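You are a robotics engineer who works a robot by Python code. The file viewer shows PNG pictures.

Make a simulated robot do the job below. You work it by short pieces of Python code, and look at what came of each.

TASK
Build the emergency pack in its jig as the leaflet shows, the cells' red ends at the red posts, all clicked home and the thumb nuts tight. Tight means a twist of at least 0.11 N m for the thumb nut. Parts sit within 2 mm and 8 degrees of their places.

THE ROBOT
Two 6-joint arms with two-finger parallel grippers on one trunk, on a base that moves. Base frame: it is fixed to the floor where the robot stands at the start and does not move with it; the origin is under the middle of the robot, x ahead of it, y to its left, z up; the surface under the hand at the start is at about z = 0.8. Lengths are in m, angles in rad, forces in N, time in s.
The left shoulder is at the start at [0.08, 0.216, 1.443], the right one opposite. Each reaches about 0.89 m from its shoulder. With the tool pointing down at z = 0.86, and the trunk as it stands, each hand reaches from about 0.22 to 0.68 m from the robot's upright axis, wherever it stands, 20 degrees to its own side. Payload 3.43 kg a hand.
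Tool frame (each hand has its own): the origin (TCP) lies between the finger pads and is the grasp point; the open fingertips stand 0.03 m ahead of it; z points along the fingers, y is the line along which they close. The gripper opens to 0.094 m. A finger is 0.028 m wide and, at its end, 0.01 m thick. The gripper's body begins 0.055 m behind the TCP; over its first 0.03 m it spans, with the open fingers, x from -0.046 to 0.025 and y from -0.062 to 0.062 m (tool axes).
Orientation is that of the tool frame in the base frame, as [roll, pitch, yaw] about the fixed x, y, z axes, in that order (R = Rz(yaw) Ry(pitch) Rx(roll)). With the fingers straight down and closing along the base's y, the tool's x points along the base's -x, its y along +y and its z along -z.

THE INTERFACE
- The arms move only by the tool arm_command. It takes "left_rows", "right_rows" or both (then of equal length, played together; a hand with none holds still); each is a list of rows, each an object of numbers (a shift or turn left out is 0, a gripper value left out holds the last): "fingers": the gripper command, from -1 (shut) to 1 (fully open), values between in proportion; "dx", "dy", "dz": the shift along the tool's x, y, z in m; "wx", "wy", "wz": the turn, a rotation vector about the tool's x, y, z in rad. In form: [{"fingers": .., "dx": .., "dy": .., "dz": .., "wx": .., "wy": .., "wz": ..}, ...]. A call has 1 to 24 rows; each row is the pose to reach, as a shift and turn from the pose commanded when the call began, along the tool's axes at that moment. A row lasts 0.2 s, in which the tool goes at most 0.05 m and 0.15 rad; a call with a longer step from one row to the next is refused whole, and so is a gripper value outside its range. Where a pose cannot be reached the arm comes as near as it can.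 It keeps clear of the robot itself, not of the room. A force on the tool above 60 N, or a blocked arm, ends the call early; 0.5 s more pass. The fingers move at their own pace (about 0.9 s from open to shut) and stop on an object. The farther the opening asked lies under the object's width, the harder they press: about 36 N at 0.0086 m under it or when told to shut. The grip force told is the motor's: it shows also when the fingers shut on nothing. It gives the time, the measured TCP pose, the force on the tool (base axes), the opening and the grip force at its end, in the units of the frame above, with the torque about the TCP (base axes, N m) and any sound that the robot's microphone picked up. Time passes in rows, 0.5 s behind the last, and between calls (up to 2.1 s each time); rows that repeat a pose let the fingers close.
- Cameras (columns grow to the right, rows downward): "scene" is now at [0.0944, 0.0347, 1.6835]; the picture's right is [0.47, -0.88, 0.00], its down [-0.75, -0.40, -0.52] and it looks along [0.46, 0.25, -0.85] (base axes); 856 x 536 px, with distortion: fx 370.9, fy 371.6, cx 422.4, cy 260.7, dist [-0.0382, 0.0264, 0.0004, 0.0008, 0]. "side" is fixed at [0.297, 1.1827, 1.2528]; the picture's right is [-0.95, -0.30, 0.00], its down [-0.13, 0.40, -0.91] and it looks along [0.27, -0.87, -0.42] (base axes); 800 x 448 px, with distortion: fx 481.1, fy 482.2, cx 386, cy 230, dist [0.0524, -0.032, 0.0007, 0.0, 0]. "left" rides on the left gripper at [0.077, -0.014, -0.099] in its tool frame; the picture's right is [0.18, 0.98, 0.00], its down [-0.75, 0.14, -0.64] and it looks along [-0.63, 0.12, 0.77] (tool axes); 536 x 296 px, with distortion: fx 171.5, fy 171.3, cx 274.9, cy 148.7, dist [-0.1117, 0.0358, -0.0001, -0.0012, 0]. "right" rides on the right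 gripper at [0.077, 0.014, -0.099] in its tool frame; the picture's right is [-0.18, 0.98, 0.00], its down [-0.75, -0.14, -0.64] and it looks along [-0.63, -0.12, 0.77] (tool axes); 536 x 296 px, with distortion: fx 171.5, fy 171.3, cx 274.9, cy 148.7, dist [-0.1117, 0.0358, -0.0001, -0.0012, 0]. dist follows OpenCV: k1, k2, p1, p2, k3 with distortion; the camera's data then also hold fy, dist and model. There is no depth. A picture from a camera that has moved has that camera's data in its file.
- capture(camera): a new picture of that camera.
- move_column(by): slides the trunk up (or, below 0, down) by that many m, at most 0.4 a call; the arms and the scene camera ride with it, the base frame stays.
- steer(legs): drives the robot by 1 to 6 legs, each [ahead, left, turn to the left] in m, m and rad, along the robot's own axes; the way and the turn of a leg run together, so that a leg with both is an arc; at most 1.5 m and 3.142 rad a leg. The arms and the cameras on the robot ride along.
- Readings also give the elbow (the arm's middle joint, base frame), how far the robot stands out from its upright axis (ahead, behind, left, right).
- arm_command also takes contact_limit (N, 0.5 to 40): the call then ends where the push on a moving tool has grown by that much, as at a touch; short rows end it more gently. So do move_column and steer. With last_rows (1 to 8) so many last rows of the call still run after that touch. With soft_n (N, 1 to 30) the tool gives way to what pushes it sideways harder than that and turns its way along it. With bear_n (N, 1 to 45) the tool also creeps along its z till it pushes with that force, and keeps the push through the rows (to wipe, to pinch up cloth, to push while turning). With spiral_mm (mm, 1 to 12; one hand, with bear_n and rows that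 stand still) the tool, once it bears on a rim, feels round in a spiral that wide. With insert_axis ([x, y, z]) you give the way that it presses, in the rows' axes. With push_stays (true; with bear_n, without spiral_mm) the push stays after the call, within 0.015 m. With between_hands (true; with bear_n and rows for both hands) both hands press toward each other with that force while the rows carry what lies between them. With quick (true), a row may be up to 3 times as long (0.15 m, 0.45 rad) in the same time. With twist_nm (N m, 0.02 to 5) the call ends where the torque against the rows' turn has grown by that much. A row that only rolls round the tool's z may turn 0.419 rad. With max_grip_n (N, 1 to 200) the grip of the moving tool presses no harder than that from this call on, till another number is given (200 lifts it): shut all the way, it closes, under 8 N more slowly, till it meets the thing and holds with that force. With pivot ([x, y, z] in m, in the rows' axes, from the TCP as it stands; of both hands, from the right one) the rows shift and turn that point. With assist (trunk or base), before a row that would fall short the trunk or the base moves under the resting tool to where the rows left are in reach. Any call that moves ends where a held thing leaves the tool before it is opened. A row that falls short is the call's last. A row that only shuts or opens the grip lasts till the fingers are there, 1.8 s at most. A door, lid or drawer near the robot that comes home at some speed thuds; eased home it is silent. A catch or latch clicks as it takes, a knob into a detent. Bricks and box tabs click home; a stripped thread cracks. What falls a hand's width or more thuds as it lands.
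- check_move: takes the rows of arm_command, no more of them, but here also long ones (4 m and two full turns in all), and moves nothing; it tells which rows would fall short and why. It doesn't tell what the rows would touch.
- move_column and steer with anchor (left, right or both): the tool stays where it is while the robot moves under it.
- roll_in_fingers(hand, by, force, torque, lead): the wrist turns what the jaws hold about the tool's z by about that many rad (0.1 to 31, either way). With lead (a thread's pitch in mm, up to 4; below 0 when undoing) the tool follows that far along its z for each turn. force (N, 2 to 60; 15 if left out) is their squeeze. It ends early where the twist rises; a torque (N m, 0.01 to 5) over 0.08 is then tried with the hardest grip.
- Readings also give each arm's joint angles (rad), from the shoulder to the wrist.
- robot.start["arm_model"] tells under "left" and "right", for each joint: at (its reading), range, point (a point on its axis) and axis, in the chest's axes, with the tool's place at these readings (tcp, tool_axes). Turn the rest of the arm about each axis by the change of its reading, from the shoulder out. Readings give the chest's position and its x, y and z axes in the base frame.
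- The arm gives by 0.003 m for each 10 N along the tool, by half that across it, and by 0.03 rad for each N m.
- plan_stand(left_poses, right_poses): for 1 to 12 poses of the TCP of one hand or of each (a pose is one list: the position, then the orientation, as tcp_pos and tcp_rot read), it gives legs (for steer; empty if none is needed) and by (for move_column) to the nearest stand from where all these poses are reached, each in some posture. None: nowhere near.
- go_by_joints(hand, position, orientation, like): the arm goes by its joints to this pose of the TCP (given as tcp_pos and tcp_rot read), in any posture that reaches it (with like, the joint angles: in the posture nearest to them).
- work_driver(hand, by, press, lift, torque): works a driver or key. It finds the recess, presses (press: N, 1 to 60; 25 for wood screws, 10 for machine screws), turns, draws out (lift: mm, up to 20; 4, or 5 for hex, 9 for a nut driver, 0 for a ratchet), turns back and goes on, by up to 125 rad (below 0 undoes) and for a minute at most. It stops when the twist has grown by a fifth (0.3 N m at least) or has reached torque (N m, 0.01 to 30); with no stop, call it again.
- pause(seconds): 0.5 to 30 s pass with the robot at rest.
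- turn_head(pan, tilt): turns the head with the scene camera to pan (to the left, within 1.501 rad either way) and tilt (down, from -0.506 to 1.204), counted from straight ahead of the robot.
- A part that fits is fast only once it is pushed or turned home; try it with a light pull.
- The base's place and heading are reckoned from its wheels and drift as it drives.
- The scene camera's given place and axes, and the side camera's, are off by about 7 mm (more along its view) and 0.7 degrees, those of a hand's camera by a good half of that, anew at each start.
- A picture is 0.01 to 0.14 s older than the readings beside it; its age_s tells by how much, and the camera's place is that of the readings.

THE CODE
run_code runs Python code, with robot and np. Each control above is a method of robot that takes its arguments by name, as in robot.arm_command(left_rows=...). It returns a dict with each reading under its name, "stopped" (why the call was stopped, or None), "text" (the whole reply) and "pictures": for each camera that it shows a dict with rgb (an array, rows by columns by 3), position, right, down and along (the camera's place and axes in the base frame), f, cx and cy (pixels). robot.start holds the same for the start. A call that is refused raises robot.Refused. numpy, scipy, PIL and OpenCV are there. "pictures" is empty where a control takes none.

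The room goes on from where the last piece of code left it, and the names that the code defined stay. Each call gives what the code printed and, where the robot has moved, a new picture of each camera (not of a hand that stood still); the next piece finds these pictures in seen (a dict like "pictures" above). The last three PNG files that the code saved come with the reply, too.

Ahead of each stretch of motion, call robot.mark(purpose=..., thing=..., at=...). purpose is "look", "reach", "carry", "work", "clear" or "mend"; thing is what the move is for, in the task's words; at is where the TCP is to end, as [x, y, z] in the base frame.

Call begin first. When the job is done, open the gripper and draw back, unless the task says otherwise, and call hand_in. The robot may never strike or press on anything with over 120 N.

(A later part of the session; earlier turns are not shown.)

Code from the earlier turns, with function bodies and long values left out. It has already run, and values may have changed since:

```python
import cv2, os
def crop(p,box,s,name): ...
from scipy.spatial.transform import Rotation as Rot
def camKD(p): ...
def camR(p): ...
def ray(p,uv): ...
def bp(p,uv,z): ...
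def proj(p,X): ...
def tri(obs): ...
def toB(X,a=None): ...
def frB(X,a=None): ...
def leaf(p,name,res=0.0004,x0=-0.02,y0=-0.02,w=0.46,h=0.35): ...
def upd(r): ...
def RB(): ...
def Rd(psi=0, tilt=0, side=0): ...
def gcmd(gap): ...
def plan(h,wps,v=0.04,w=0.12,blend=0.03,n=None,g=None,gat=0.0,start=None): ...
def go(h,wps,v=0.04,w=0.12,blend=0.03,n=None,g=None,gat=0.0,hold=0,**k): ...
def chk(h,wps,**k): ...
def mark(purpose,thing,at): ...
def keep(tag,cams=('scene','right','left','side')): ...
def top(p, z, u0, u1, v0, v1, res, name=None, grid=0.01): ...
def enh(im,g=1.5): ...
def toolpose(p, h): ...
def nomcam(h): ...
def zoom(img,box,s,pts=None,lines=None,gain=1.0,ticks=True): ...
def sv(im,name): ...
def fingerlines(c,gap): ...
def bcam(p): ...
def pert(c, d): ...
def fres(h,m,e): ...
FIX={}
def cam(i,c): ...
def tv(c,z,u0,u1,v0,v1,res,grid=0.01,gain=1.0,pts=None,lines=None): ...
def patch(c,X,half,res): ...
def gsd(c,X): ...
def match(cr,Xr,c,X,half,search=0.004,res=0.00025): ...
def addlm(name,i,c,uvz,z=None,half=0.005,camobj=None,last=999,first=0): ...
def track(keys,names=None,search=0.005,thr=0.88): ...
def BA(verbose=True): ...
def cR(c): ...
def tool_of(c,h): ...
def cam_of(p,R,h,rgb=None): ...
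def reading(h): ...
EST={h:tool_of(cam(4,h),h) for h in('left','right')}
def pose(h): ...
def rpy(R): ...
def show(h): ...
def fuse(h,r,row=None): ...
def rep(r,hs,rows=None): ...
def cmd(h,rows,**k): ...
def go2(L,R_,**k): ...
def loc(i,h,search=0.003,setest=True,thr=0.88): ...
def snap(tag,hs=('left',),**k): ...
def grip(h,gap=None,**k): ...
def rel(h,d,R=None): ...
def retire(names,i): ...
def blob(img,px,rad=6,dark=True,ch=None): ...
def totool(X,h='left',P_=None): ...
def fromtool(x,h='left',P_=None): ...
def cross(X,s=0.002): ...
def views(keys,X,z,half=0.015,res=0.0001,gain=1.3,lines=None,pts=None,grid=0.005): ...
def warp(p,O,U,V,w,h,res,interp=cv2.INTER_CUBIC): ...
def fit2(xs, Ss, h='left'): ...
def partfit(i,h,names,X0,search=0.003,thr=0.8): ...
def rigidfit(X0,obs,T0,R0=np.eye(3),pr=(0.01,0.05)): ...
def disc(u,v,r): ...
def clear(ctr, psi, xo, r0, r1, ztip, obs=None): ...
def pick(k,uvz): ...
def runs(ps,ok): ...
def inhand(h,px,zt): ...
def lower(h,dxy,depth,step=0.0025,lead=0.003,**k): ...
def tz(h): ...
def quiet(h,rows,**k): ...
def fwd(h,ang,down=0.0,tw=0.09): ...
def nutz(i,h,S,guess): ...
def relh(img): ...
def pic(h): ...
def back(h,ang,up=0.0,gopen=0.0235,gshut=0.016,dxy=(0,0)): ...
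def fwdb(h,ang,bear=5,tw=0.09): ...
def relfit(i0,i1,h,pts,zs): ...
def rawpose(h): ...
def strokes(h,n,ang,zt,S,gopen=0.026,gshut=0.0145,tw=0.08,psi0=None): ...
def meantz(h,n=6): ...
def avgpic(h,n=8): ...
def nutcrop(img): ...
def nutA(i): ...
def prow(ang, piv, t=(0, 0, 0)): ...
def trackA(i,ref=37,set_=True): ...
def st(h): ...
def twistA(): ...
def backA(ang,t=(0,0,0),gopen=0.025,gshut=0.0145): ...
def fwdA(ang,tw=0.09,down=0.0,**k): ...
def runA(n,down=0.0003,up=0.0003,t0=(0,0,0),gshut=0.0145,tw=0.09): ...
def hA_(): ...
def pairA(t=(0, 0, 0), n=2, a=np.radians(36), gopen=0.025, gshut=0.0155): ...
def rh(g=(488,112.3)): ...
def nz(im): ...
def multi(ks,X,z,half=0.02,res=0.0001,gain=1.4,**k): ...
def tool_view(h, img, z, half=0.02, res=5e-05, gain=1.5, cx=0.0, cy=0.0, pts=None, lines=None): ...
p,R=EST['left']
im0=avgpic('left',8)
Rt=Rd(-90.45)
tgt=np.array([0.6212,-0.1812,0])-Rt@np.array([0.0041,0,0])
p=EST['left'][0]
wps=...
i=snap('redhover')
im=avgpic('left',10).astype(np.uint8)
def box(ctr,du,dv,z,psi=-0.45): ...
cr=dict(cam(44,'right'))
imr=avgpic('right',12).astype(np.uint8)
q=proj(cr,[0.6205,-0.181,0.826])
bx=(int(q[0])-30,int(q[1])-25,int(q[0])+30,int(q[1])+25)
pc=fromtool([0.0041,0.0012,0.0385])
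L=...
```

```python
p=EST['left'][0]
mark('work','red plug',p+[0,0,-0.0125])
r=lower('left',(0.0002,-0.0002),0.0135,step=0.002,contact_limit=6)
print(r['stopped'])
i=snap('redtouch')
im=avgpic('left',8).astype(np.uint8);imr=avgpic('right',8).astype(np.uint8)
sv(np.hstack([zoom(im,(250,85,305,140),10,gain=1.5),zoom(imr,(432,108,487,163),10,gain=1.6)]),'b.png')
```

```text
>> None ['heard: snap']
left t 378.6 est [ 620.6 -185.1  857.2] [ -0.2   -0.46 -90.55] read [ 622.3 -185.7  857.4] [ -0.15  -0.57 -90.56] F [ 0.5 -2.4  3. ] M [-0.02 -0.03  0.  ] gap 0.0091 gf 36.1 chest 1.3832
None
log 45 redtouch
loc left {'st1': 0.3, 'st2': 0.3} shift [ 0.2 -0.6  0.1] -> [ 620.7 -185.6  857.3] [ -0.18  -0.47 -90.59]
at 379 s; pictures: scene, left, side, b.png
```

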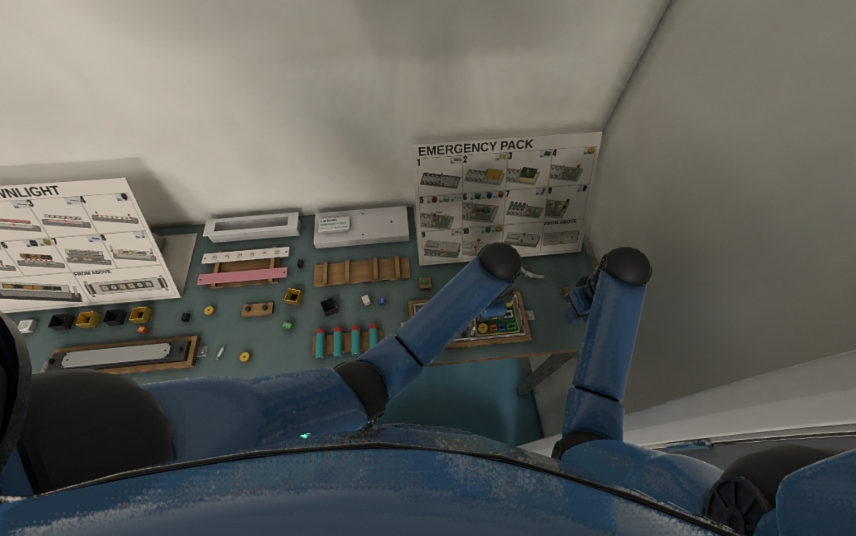

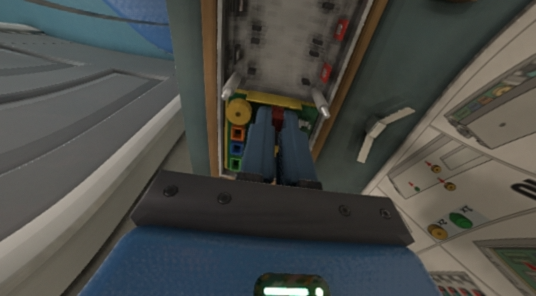

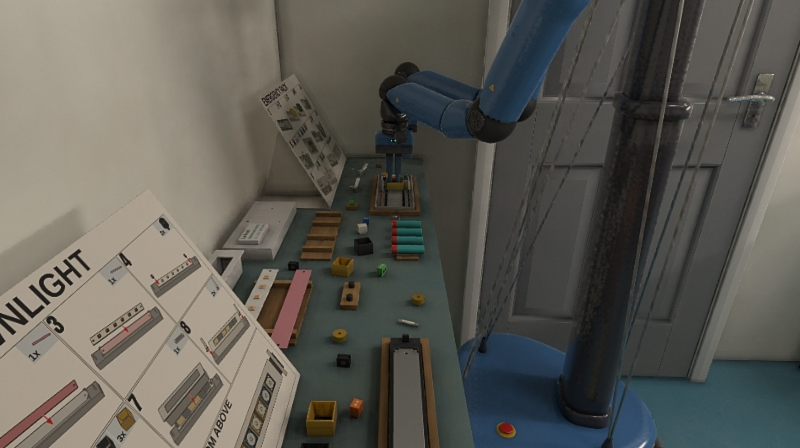

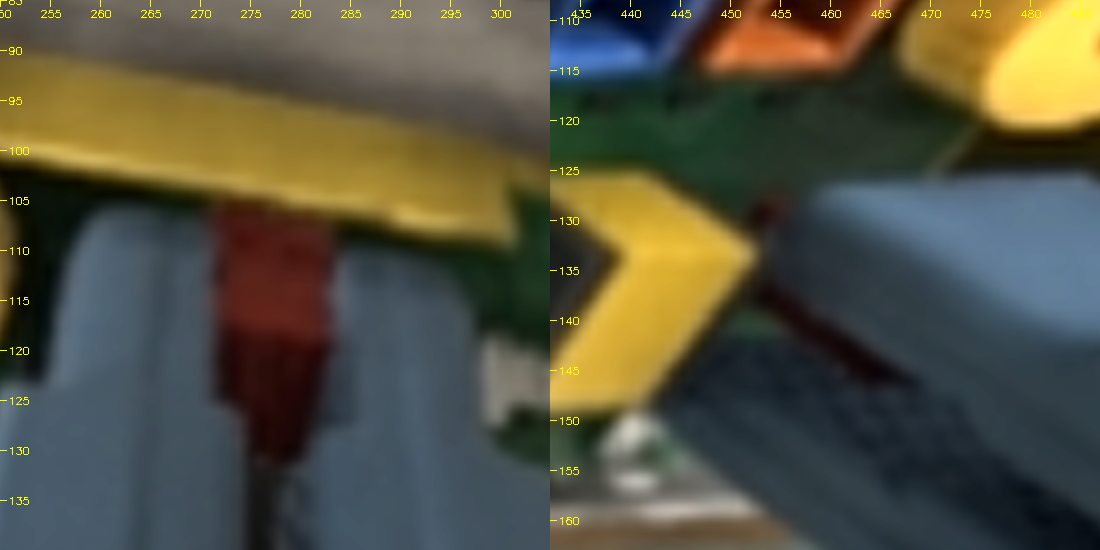

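```python
r=cmd('left',[{}]*3,bear_n=9)
print(r['text'][-600:])
i=snap('redpress')
im=avgpic('left',8).astype(np.uint8);imr=avgpic('right',8).astype(np.uint8)
sv(np.hstack([zoom(im,(250,85,305,140),10,gain=1.5),zoom(imr,(432,108,487,163),10,gain=1.6)]),'b.png')
```

```text
left t 379.4 est [ 621.9 -185.7  857. ] [ -0.02  -0.47 -90.38] read [ 622.4 -185.9  857.2] [ -0.03  -0.46 -90.33] F [ 0.8 -0.8 11.1] M [ 0.1  -0.06  0.  ] gap 0.0091 gf 36.0 chest 1.3832
: [0.1, 0.6, 1.0]
right_mean force: [-0.26, 0.31, 0.41]
right_torque: [-0.01, -0.01, 0.04]
right_finger_gap: 0.0272
right_gripper_force: 0.2
right_joint angles: [0.258, 0.04, 0.0, 1.801, 0.003, -1.845, -0.593]
right_elbow: [0.3592, -0.1515, 1.02]
left joints allow a turn about the tool's z of: [2.269, -3.665]
trunk travel left (down, up): [-0.715, 0.125]
robot x, y, heading: [0.2104, 0.063, 0.1]
stands out: [0.484, 0.378, 0.361, 0.363]
chest position: [0.2097, 0.0622, 1.3832]
chest axes: [[0.995, 0.1002, 0.0003], [-0.1002, 0.995, 0.0002], [-0.0003, -0.0002, 1.0]]
head pan, tilt: [0.099, 1.051]
log 46 redpress
loc left {'st1': 0.2, 'st2': 0.3} shift [-0.8 -0.7 -0.4] -> [ 621.2 -186.4  856.6] [ -0.06  -0.47 -90.44]
at 379 s; pictures: scene, side, b.png
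```

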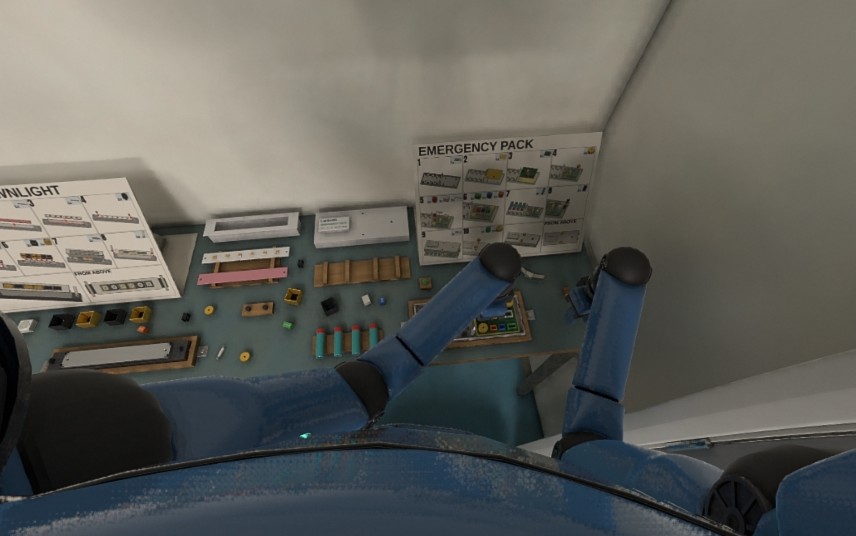

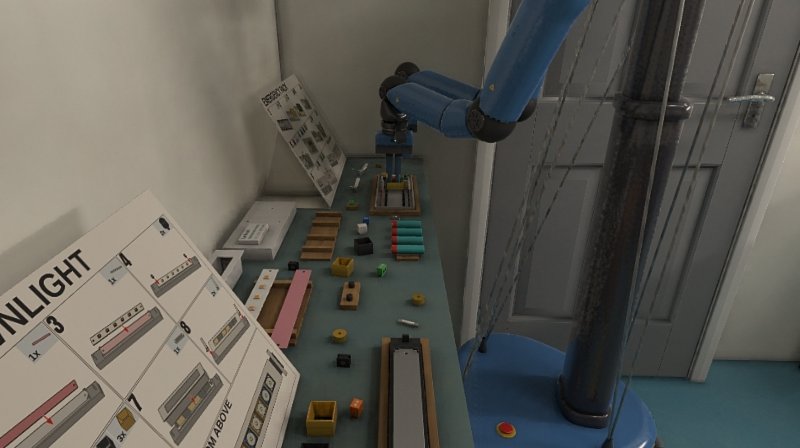

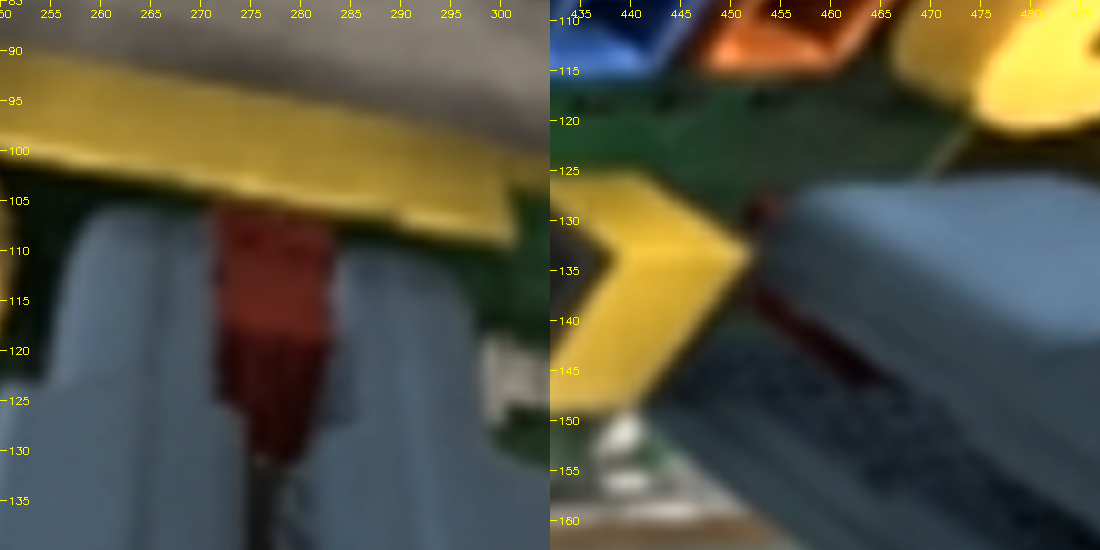

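```python
ks=[(37,'left'),(39,'left'),(44,'left'),(36,'right')]
sv(np.vstack([views(ks,[0.645,-0.200],z,half=0.024,res=0.00015,gain=1.7) for z in(0.8168,0.826)]),'a.png')
best=[]
for k in FIX:
    if k[1]=='scene' or 'rgb' not in FIX[k]: continue
    c=FIX[k];X=np.array([0.689,0.063,0.812])
    if (X-c['position'])@c['along']<0.05: continue
    px=proj(c,X)
    if 5<px[0]<530 and 5<px[1]<165: best.append((round(gsd(c,X)*1000,2),k))
print(sorted(best)[:8])
ks=[k for _,k in sorted(best)[:3]]+[(46,'scene')]
sv(views(ks,[0.689,0.063],0.820,half=0.04,res=0.00025,gain=1.3),'b.png')
```

```text
[(np.float64(0.62), (12, 'left')), (np.float64(0.72), (11, 'left')), (np.float64(1.13), (3, 'right')), (np.float64(1.21), (36, 'left')), (np.float64(1.36), (1, 'left')), (np.float64(1.51), (19, 'left')), (np.float64(1.51), (20, 'left')), (np.float64(1.51), (21, 'left'))]
at 379 s; pictures: a.png, b.png
```

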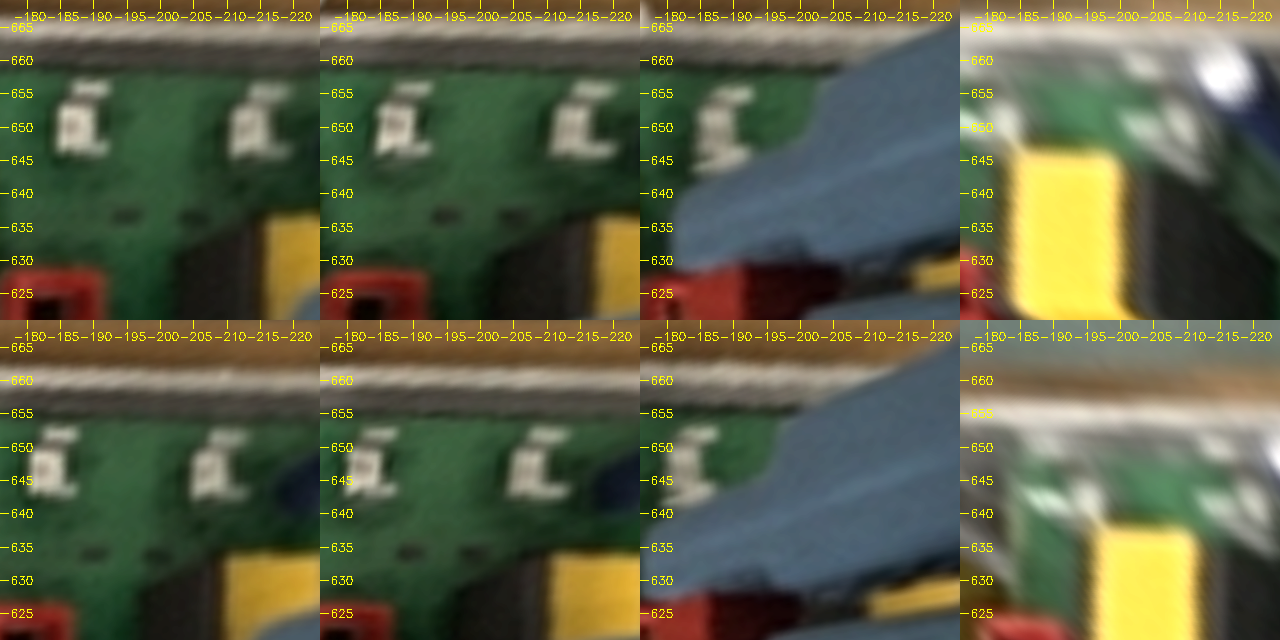

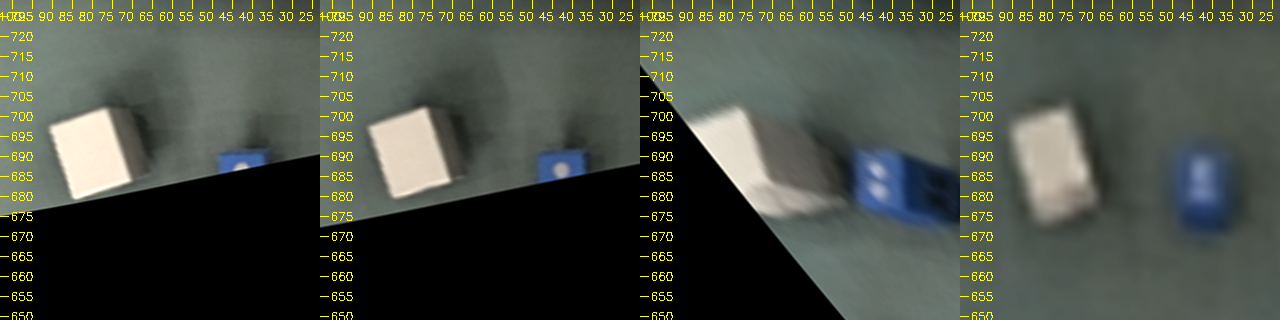

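```python
p=EST['left'][0]
mark('clear','red plug',p+[0,0,0.04])
r=grip('left',0.016)
r=go('left',[(p+[0,0,0.04],None)],v=0.025)
i=snap('redout')
sv(np.vstack([views([(i,'left'),(39,'left'),(i,'right')],[0.632,-0.195],z,half=0.03,res=0.00015,gain=1.6) for z in (0.826,0.836)]),'a.png')
Lw=[(np.array([0.612,0.30,0.897]),Rd(-30)),(np.array([0.6013,0.4144,0.0])-Rd(-20.4)@np.array([-0.0125,0,0])+[0,0,0.866],Rd(-20.4))]
Rw=[(np.array([0.60,-0.33,0.900]),Rd(9)),(np.array([0.68,0.02,0.900]),Rd(17)),(np.array([0.6907,0.0803,0.872]),Rd(18))]
a=plan('left',Lw,v=0.045);b=plan('right',Rw,v=0.04);n=max(len(a),len(b));print(n)
print(robot.check_move(left_rows=plan('left',Lw,n=n),right_rows=plan('right',Rw,n=n))['text'])
```

```text
left t 381.1 est [ 621.4 -186.2  856.8] [ -0.1   -0.38 -90.46] read [ 621.8 -185.8  857.1] [ -0.21  -0.29 -90.45] F [0.2 0.7 0.4] M [-0.   -0.01  0.01] gap 0.0161 gf 0.0 chest 1.3833
left t 382.2 est [ 620.7 -185.7  893.1] [ -0.13  -0.33 -90.48] read [ 620.2 -184.7  893. ] [ -0.21  -0.29 -90.45] F [0.5 0.8 0.5] M [ 0.05  0.03 -0.01] gap 0.0161 gf 0.0 chest 1.3833
log 47 redout
loc left {'st1': 0.1, 'st2': 0.3, 'jigNR': 0.4, 'wallNR': 0.5} shift [-1.1  1.  -0.4] -> [ 619.6 -184.7  892.8] [ -0.21  -0.26 -90.51]
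16
every row is in reach
at 382 s; pictures: scene, left, side, a.png
```

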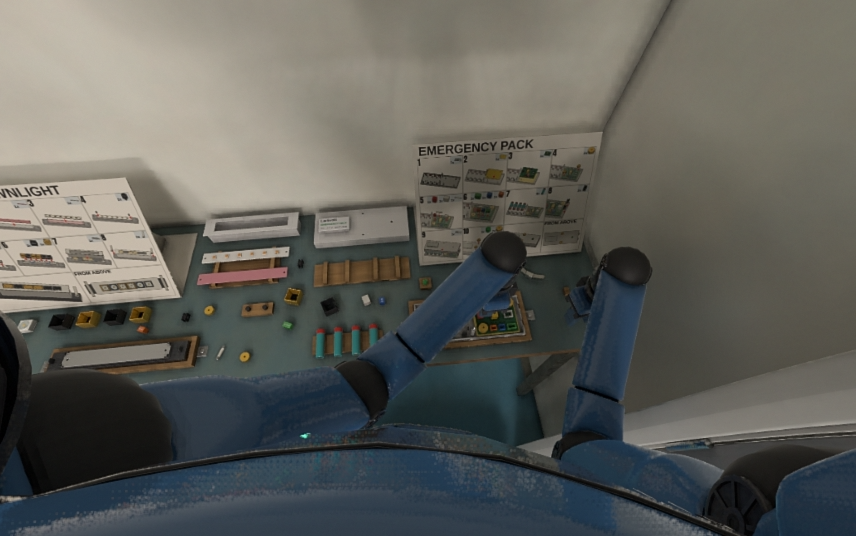

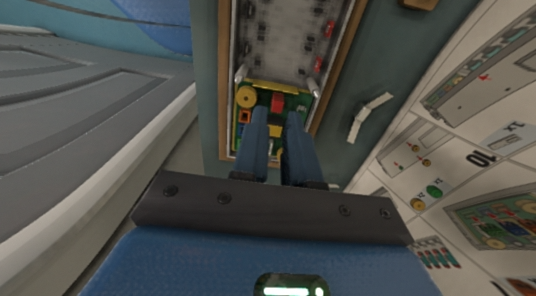

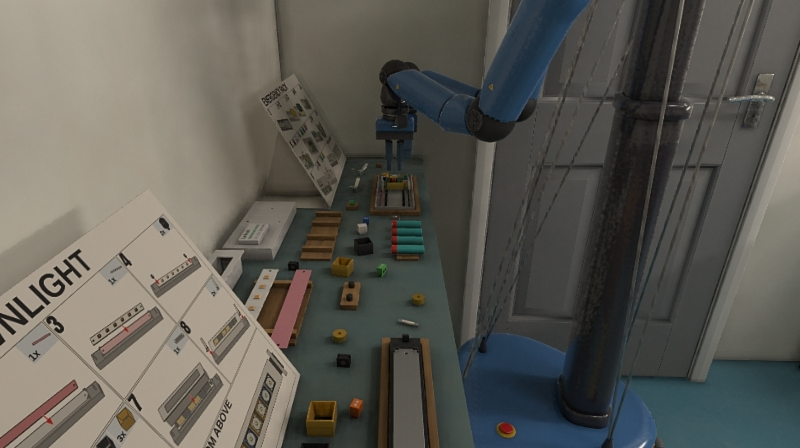

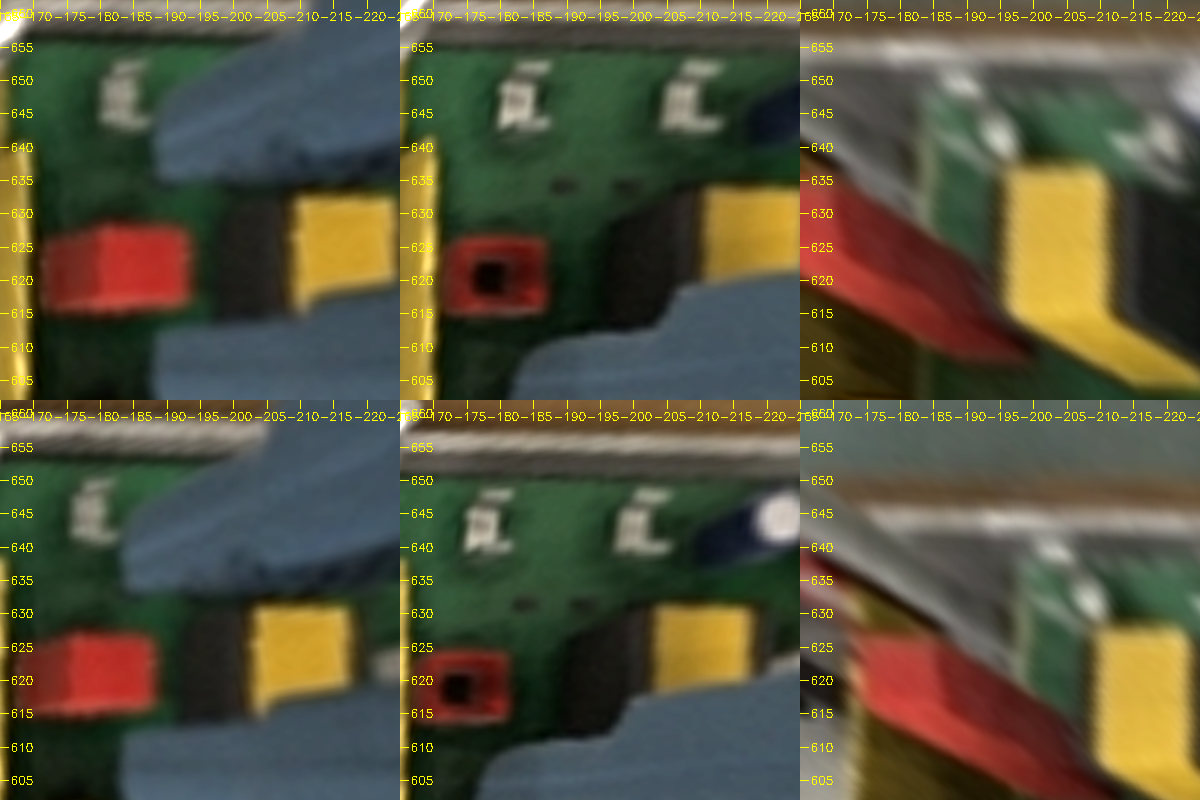

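```python
mark('reach','white relay',[0.6907,0.0803,0.844])
r=go2(dict(wps=Lw,v=0.045),dict(wps=Rw,v=0.04,g=0.023))
i=snap('overrelay',hs=('left','right'))
sv(np.hstack([views([(i,'right'),(11,'left')],[0.6907,0.0803],0.820,half=0.025,res=0.0001,gain=1.2)]),'a.png')
sv(views([(i,'left'),(43,'left')],[0.6013,0.4144],0.805,half=0.025,res=0.0001,gain=1.2),'b.png')
```

```text
left t 385.7 est [591.1 418.8 865.9] [  0.19  -0.1  -20.47] read [591.9 419.1 865.5] [  0.21  -0.17 -20.43] F [ 0.4 -0.5 -0.6] M [ 0.02  0.03 -0.03] gap 0.0161 gf 0.0 chest 1.3833
right t 385.7 est [691.2  80.2 872.8] [-0.09  0.09 17.92] read [691.9  79.7 872.6] [-0.15  0.06 17.85] F [0.8 0.4 0.2] M [ 0.01 -0.    0.  ] gap 0.0234 gf 0.2 chest 1.3833
log 48 overrelay
loc left few []
loc right {'led2': 0.1, 'bp3': 0.5, 'wallFL': 1.3} shift [ 0.4 -0.1  0.4] -> [691.5  80.1 873.1] [-0.08  0.02 17.84]
at 386 s; pictures: scene, right, left, side, a.png, b.png
```

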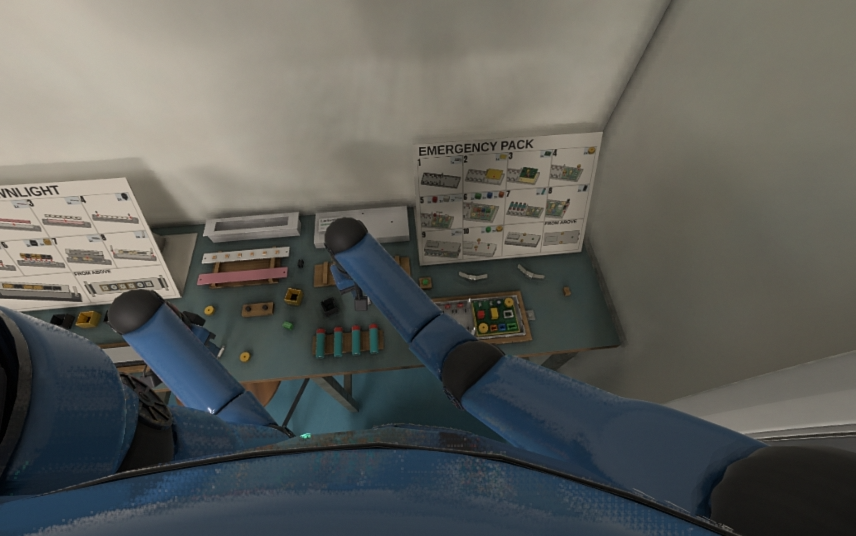

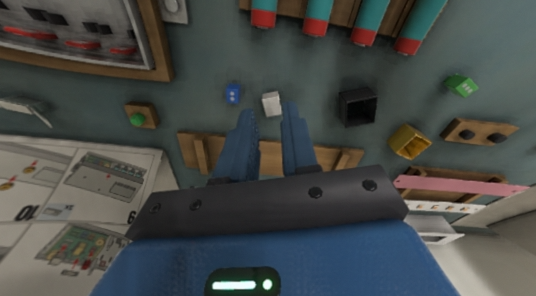

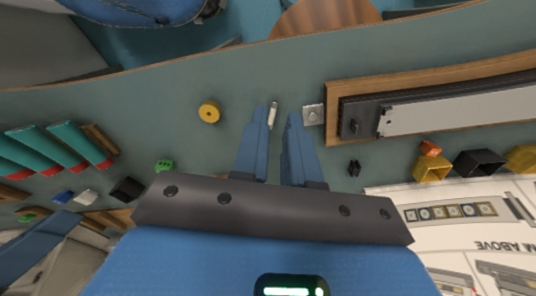

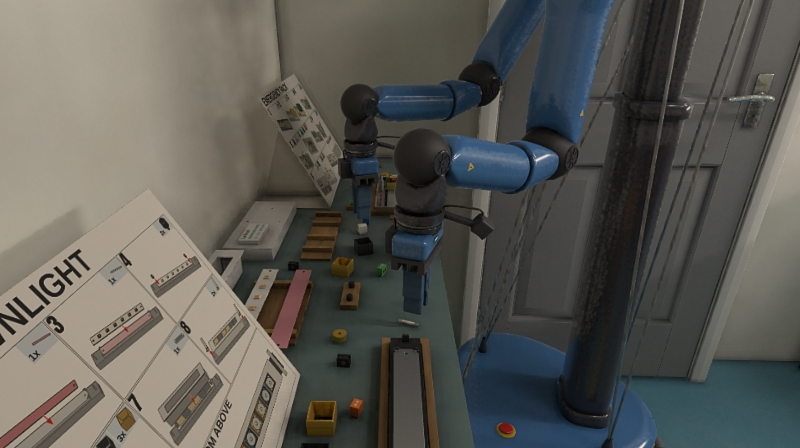

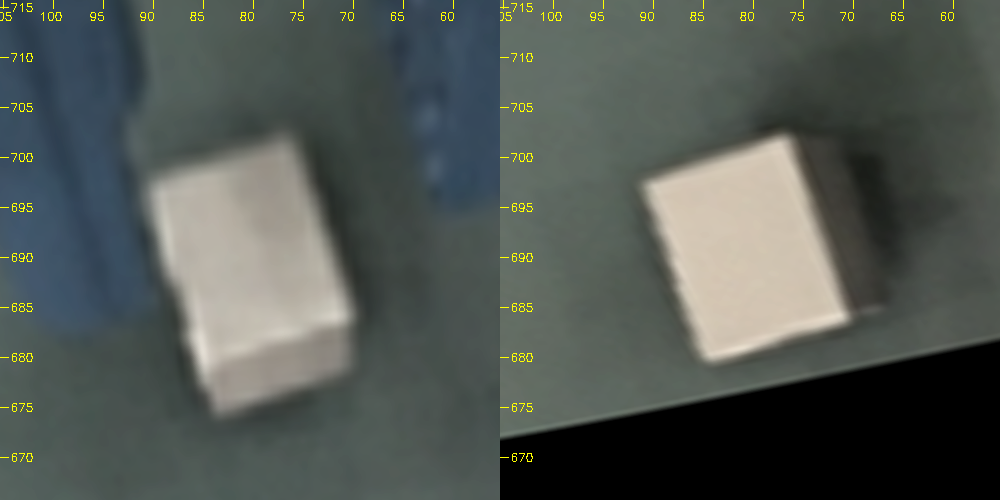

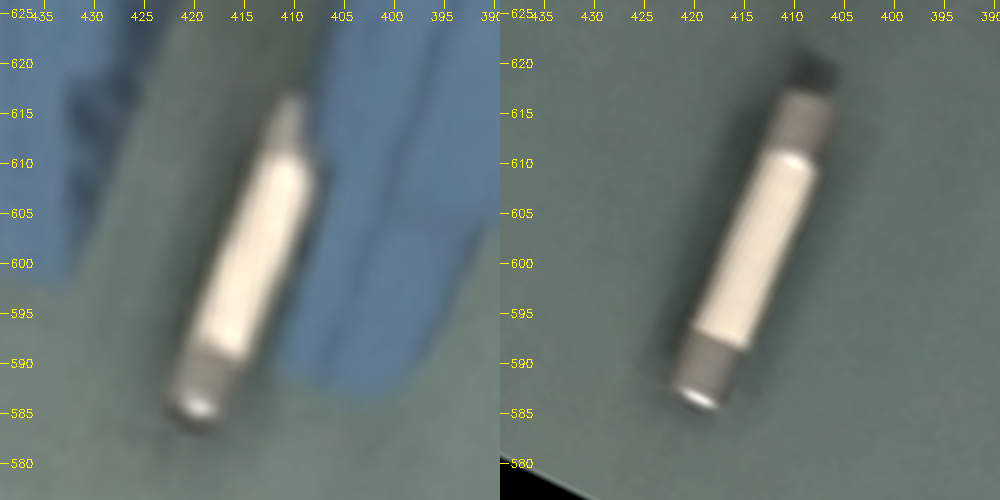

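```python
p=EST['right'][0]
r=go('right',[(np.array([0.6907,0.0803,0.856]),Rd(18)),(np.array([0.6907,0.0803,0.8428]),Rd(18))],v=0.015,hold=1)
r=grip('right')
i=snap('relaygrip',hs=('right',))
imR0=avgpic('right',10).astype(np.uint8)
zt=EST['right'][0][2]-0.820;print(zt)
sv(np.hstack([zoom(imR0,(240,90,295,145),10,gain=1.2),cv2.resize(tool_view('right',imR0,zt,half=0.015,gain=1.2),(550,550))]),'b.png')
```

```text
right t 387.0 est [690.7  80.1 842.7] [-0.02  0.03 17.96] read [691.4  79.2 842.5] [-0.03  0.06 17.85] F [0.1 0.3 0.9] M [0.   0.01 0.01] gap 0.0234 gf 0.1 chest 1.3833
right t 387.8 est [690.7  80.1 842.7] [-0.04  0.04 17.94] read [691.5  79.4 842.6] [-0.03  0.06 17.85] F [ 0.1 -0.3  0. ] M [ 0.01 -0.   -0.01] gap 0.014 gf 36.0 chest 1.3833
log 49 relaygrip
loc right {'led2': 0.1, 'bp3': 0.7, 'wallFL': 1.5} shift [ 0.6  0.  -0.5] -> [691.3  80.1 842.2] [-0.06  0.02 17.86]
0.022173450147810025
at 388 s; pictures: scene, right, side, b.png
```

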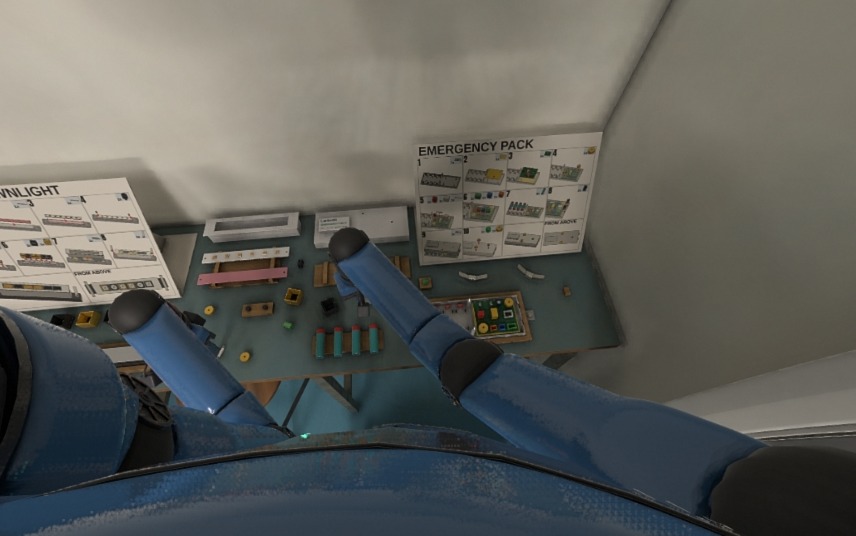

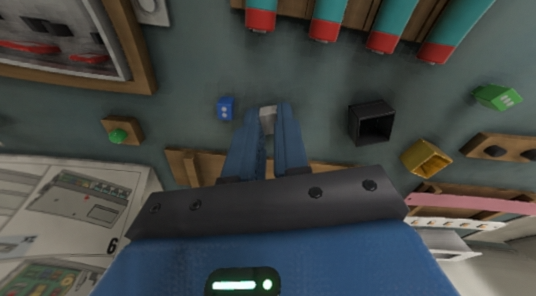

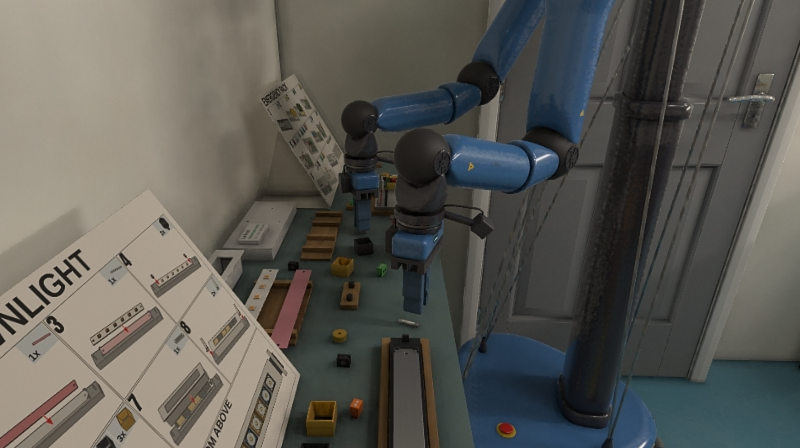

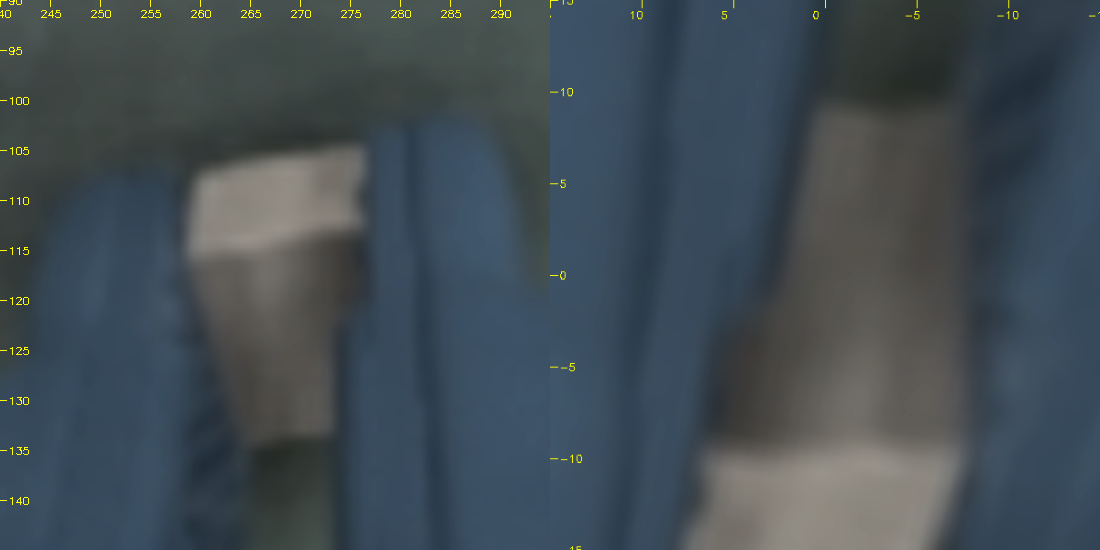

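```python
Rt=Rd(89.55)
tgt=np.array([0.6192,-0.2460,0.870])
mark('carry','white relay',[tgt[0],tgt[1],0.858])
p=EST['right'][0]
wps=[(p+[0,0,0.03],None),(np.array([0.675,0.02,0.902]),Rd(30)),(np.array([tgt[0],tgt[1]+0.012,0.902]),Rt),(tgt+[0,0,0.014],Rt),(tgt,Rt)]
print(robot.check_move(right_rows=plan('right',wps,v=0.04,blend=0.02))['text'])
r=go('right',wps,v=0.04,blend=0.02,hold=1)
i=snap('relayhover',hs=('right',));print(i)
im=avgpic('right',10).astype(np.uint8)
sv(np.hstack([zoom(im,(240,85,295,140),10,gain=1.3),zoom(imR0,(240,85,295,140),10,gain=1.3)]),'b.png')
sv(np.vstack([views([(i,'right'),(39,'right')],[0.619,-0.246],0.8228,half=0.02,res=0.0001)]),'a.png')
```

```text
every row is in reach
right t 391.2 est [ 619.2 -246.7  869.2] [ 0.06 -0.11 89.6 ] read [ 619.2 -246.9  868.9] [ 0.03 -0.17 89.59] F [1.  0.2 0.8] M [ 0.02 -0.03 -0.01] gap 0.014 gf 36.0 chest 1.3833
log 50 relayhover
loc right {'jigFR': 0.9, 'bp1': 0.7, 'bp2': 0.3, 'st2': 0.6, 'wallFR': 0.5} shift [-0.7  0.   0.1] -> [ 618.5 -246.6  869.3] [ 0.08 -0.15 89.58]
50
at 391 s; pictures: scene, right, side, b.png, a.png
```

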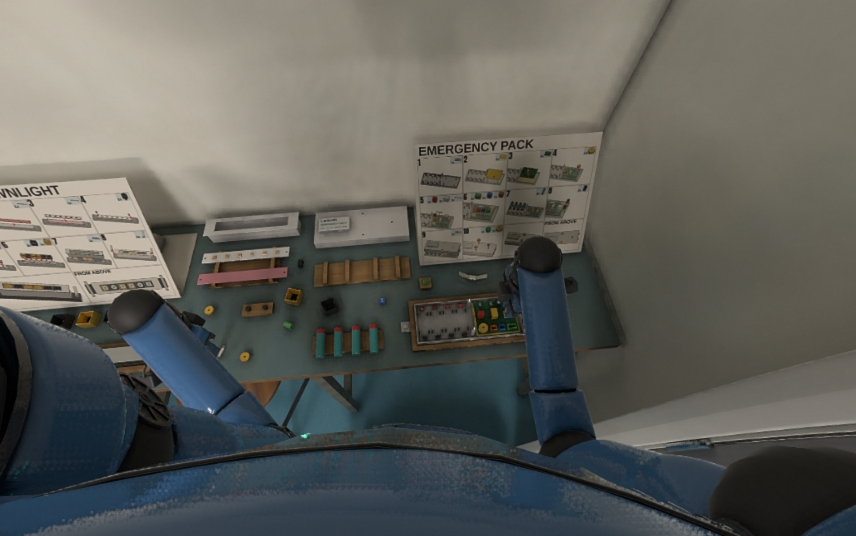

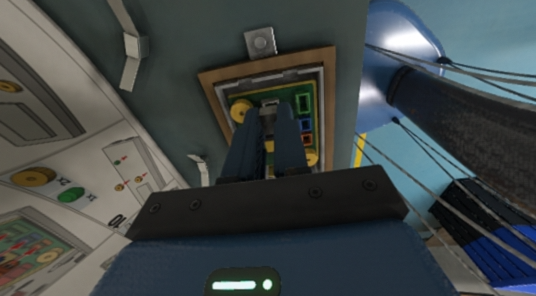

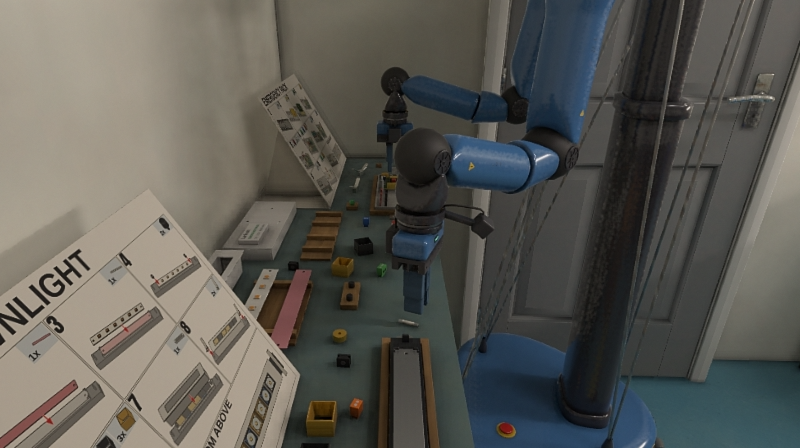

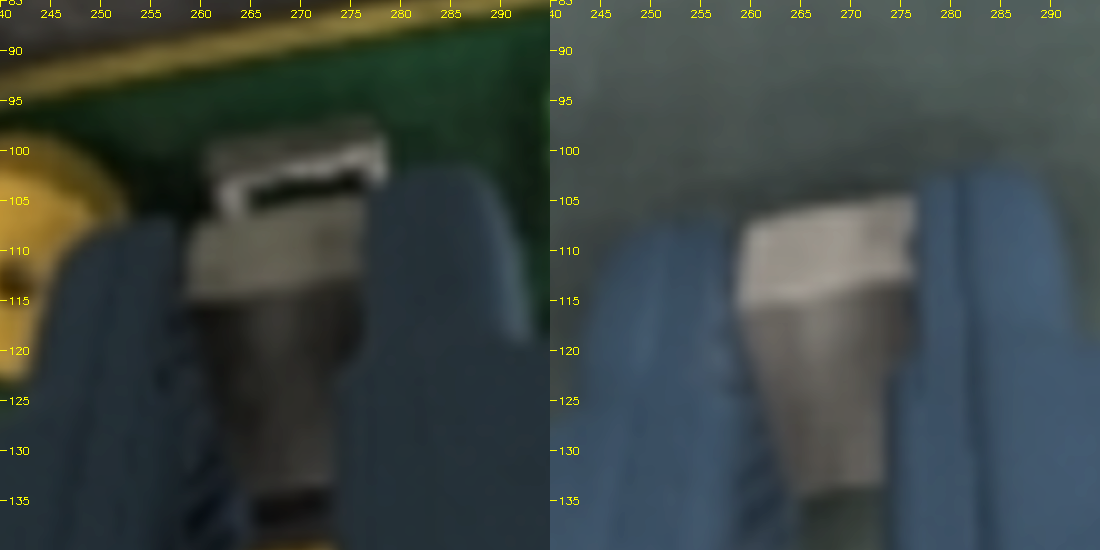

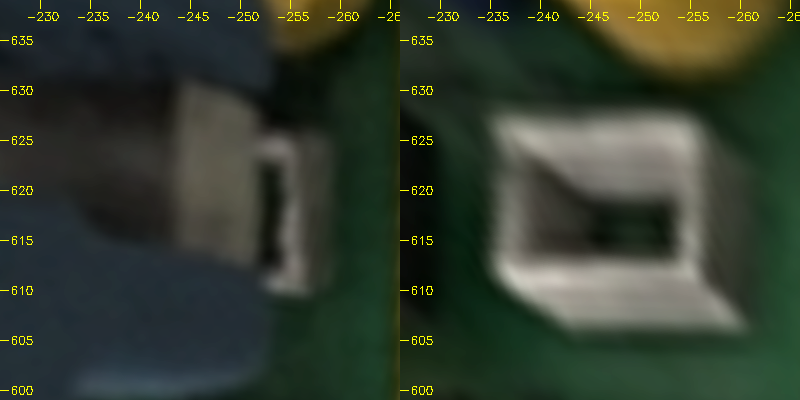

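```python
p=EST['right'][0]
mark('work','white relay',p+[-0.001,0.0005,-0.0115])
r=lower('right',(-0.0011,0.0005),0.0135,step=0.002,contact_limit=8)
print(r['stopped'])
i=snap('relaytouch',hs=('right',))
im=avgpic('right',8).astype(np.uint8)
sv(np.hstack([zoom(im,(240,85,295,140),10,gain=1.5)]),'b.png')
```

```text
>> stopped in row 8 (right hand): the force on the tool changed by as much as was asked; the commanded pose now lies on the row's line, as far along as the tool got ["stopped in row 8 (right hand): the force on the tool changed by as much as was asked; the commanded pose now lies on the row's line, as far along as the tool got"]
right t 393.3 est [ 619.2 -246.5  860.9] [ 0.21 -0.22 89.59] read [ 619.7 -246.2  860.7] [ 0.15 -0.17 89.59] F [ 1.2  0.1 -2.3] M [-0.   -0.01 -0.02] gap 0.014 gf 36.0 chest 1.3832
stopped in row 8 (right hand): the force on the tool changed by as much as was asked; the commanded pose now lies on the row's line, as far along as the tool got
log 51 relaytouch
loc right {'jigFR': 0.4, 'bp1': 0.6, 'bp2': 0.5, 'st2': 0.9, 'wallFR': 0.3} shift [-1.   0.1 -0.1] -> [ 618.2 -246.4  860.8] [ 0.24 -0.26 89.61]
at 393 s; pictures: scene, right, side, b.png
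```

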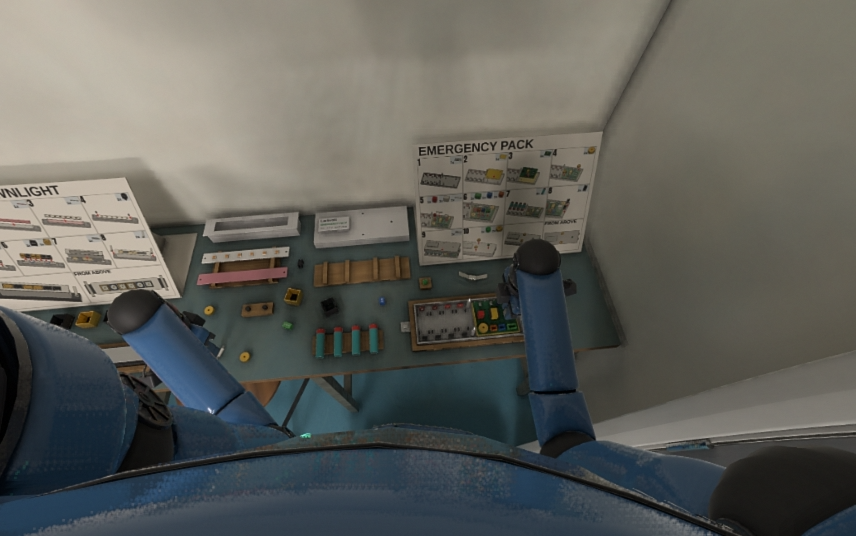

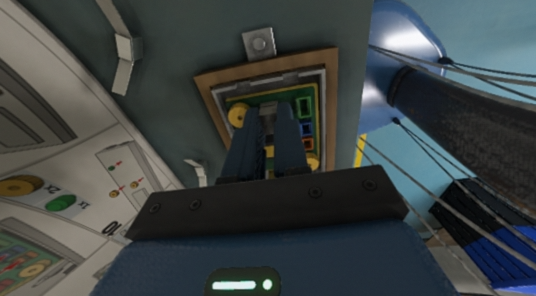

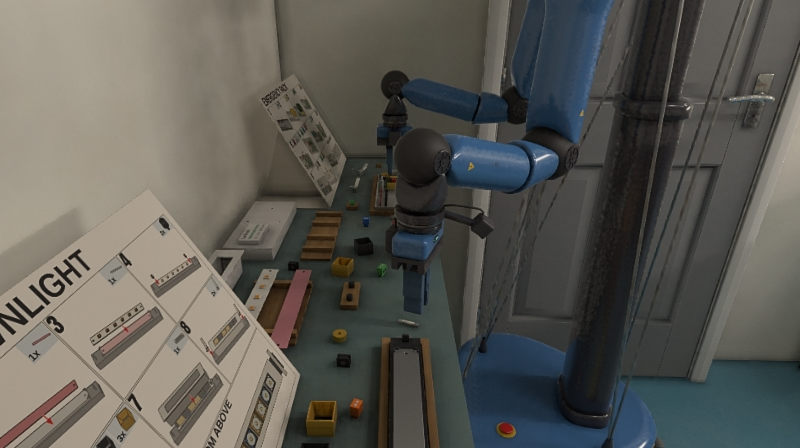

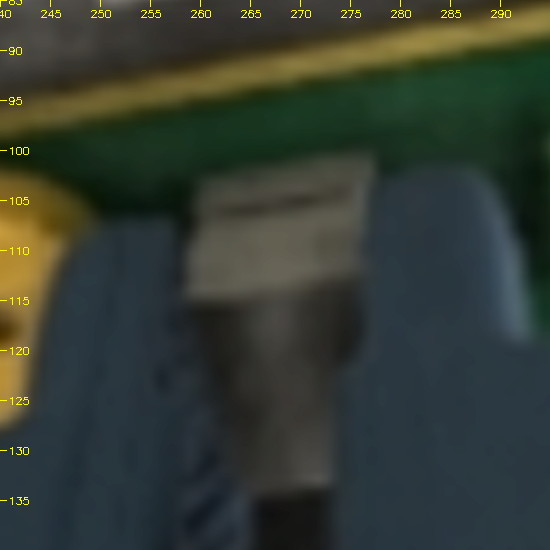

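```python
r=cmd('right',[{}]*5,bear_n=12)
i=snap('relaypress',hs=('right',))
im=avgpic('right',8).astype(np.uint8)
sv(np.hstack([zoom(im,(240,85,295,140),10,gain=1.5)]),'b.png')
```

```text
>> None ['heard: snap']
right t 394.5 est [ 618.4 -246.2  860.1] [-0.16 -0.06 89.6 ] read [ 619.3 -246.7  860. ] [-0.15 -0.06 89.59] F [ 0.1 -1.6 11.9] M [-0.02  0.03  0.02] gap 0.014 gf 35.8 chest 1.3819
log 52 relaypress
loc right {'jigFR': 0.5, 'bp1': 0.4, 'bp2': 0.8, 'st2': 0.5, 'wallFR': 0.4} shift [-0.7 -0.1 -0.4] -> [ 617.7 -246.3  859.7] [-0.13 -0.08 89.61]
at 395 s; pictures: scene, side, b.png
```

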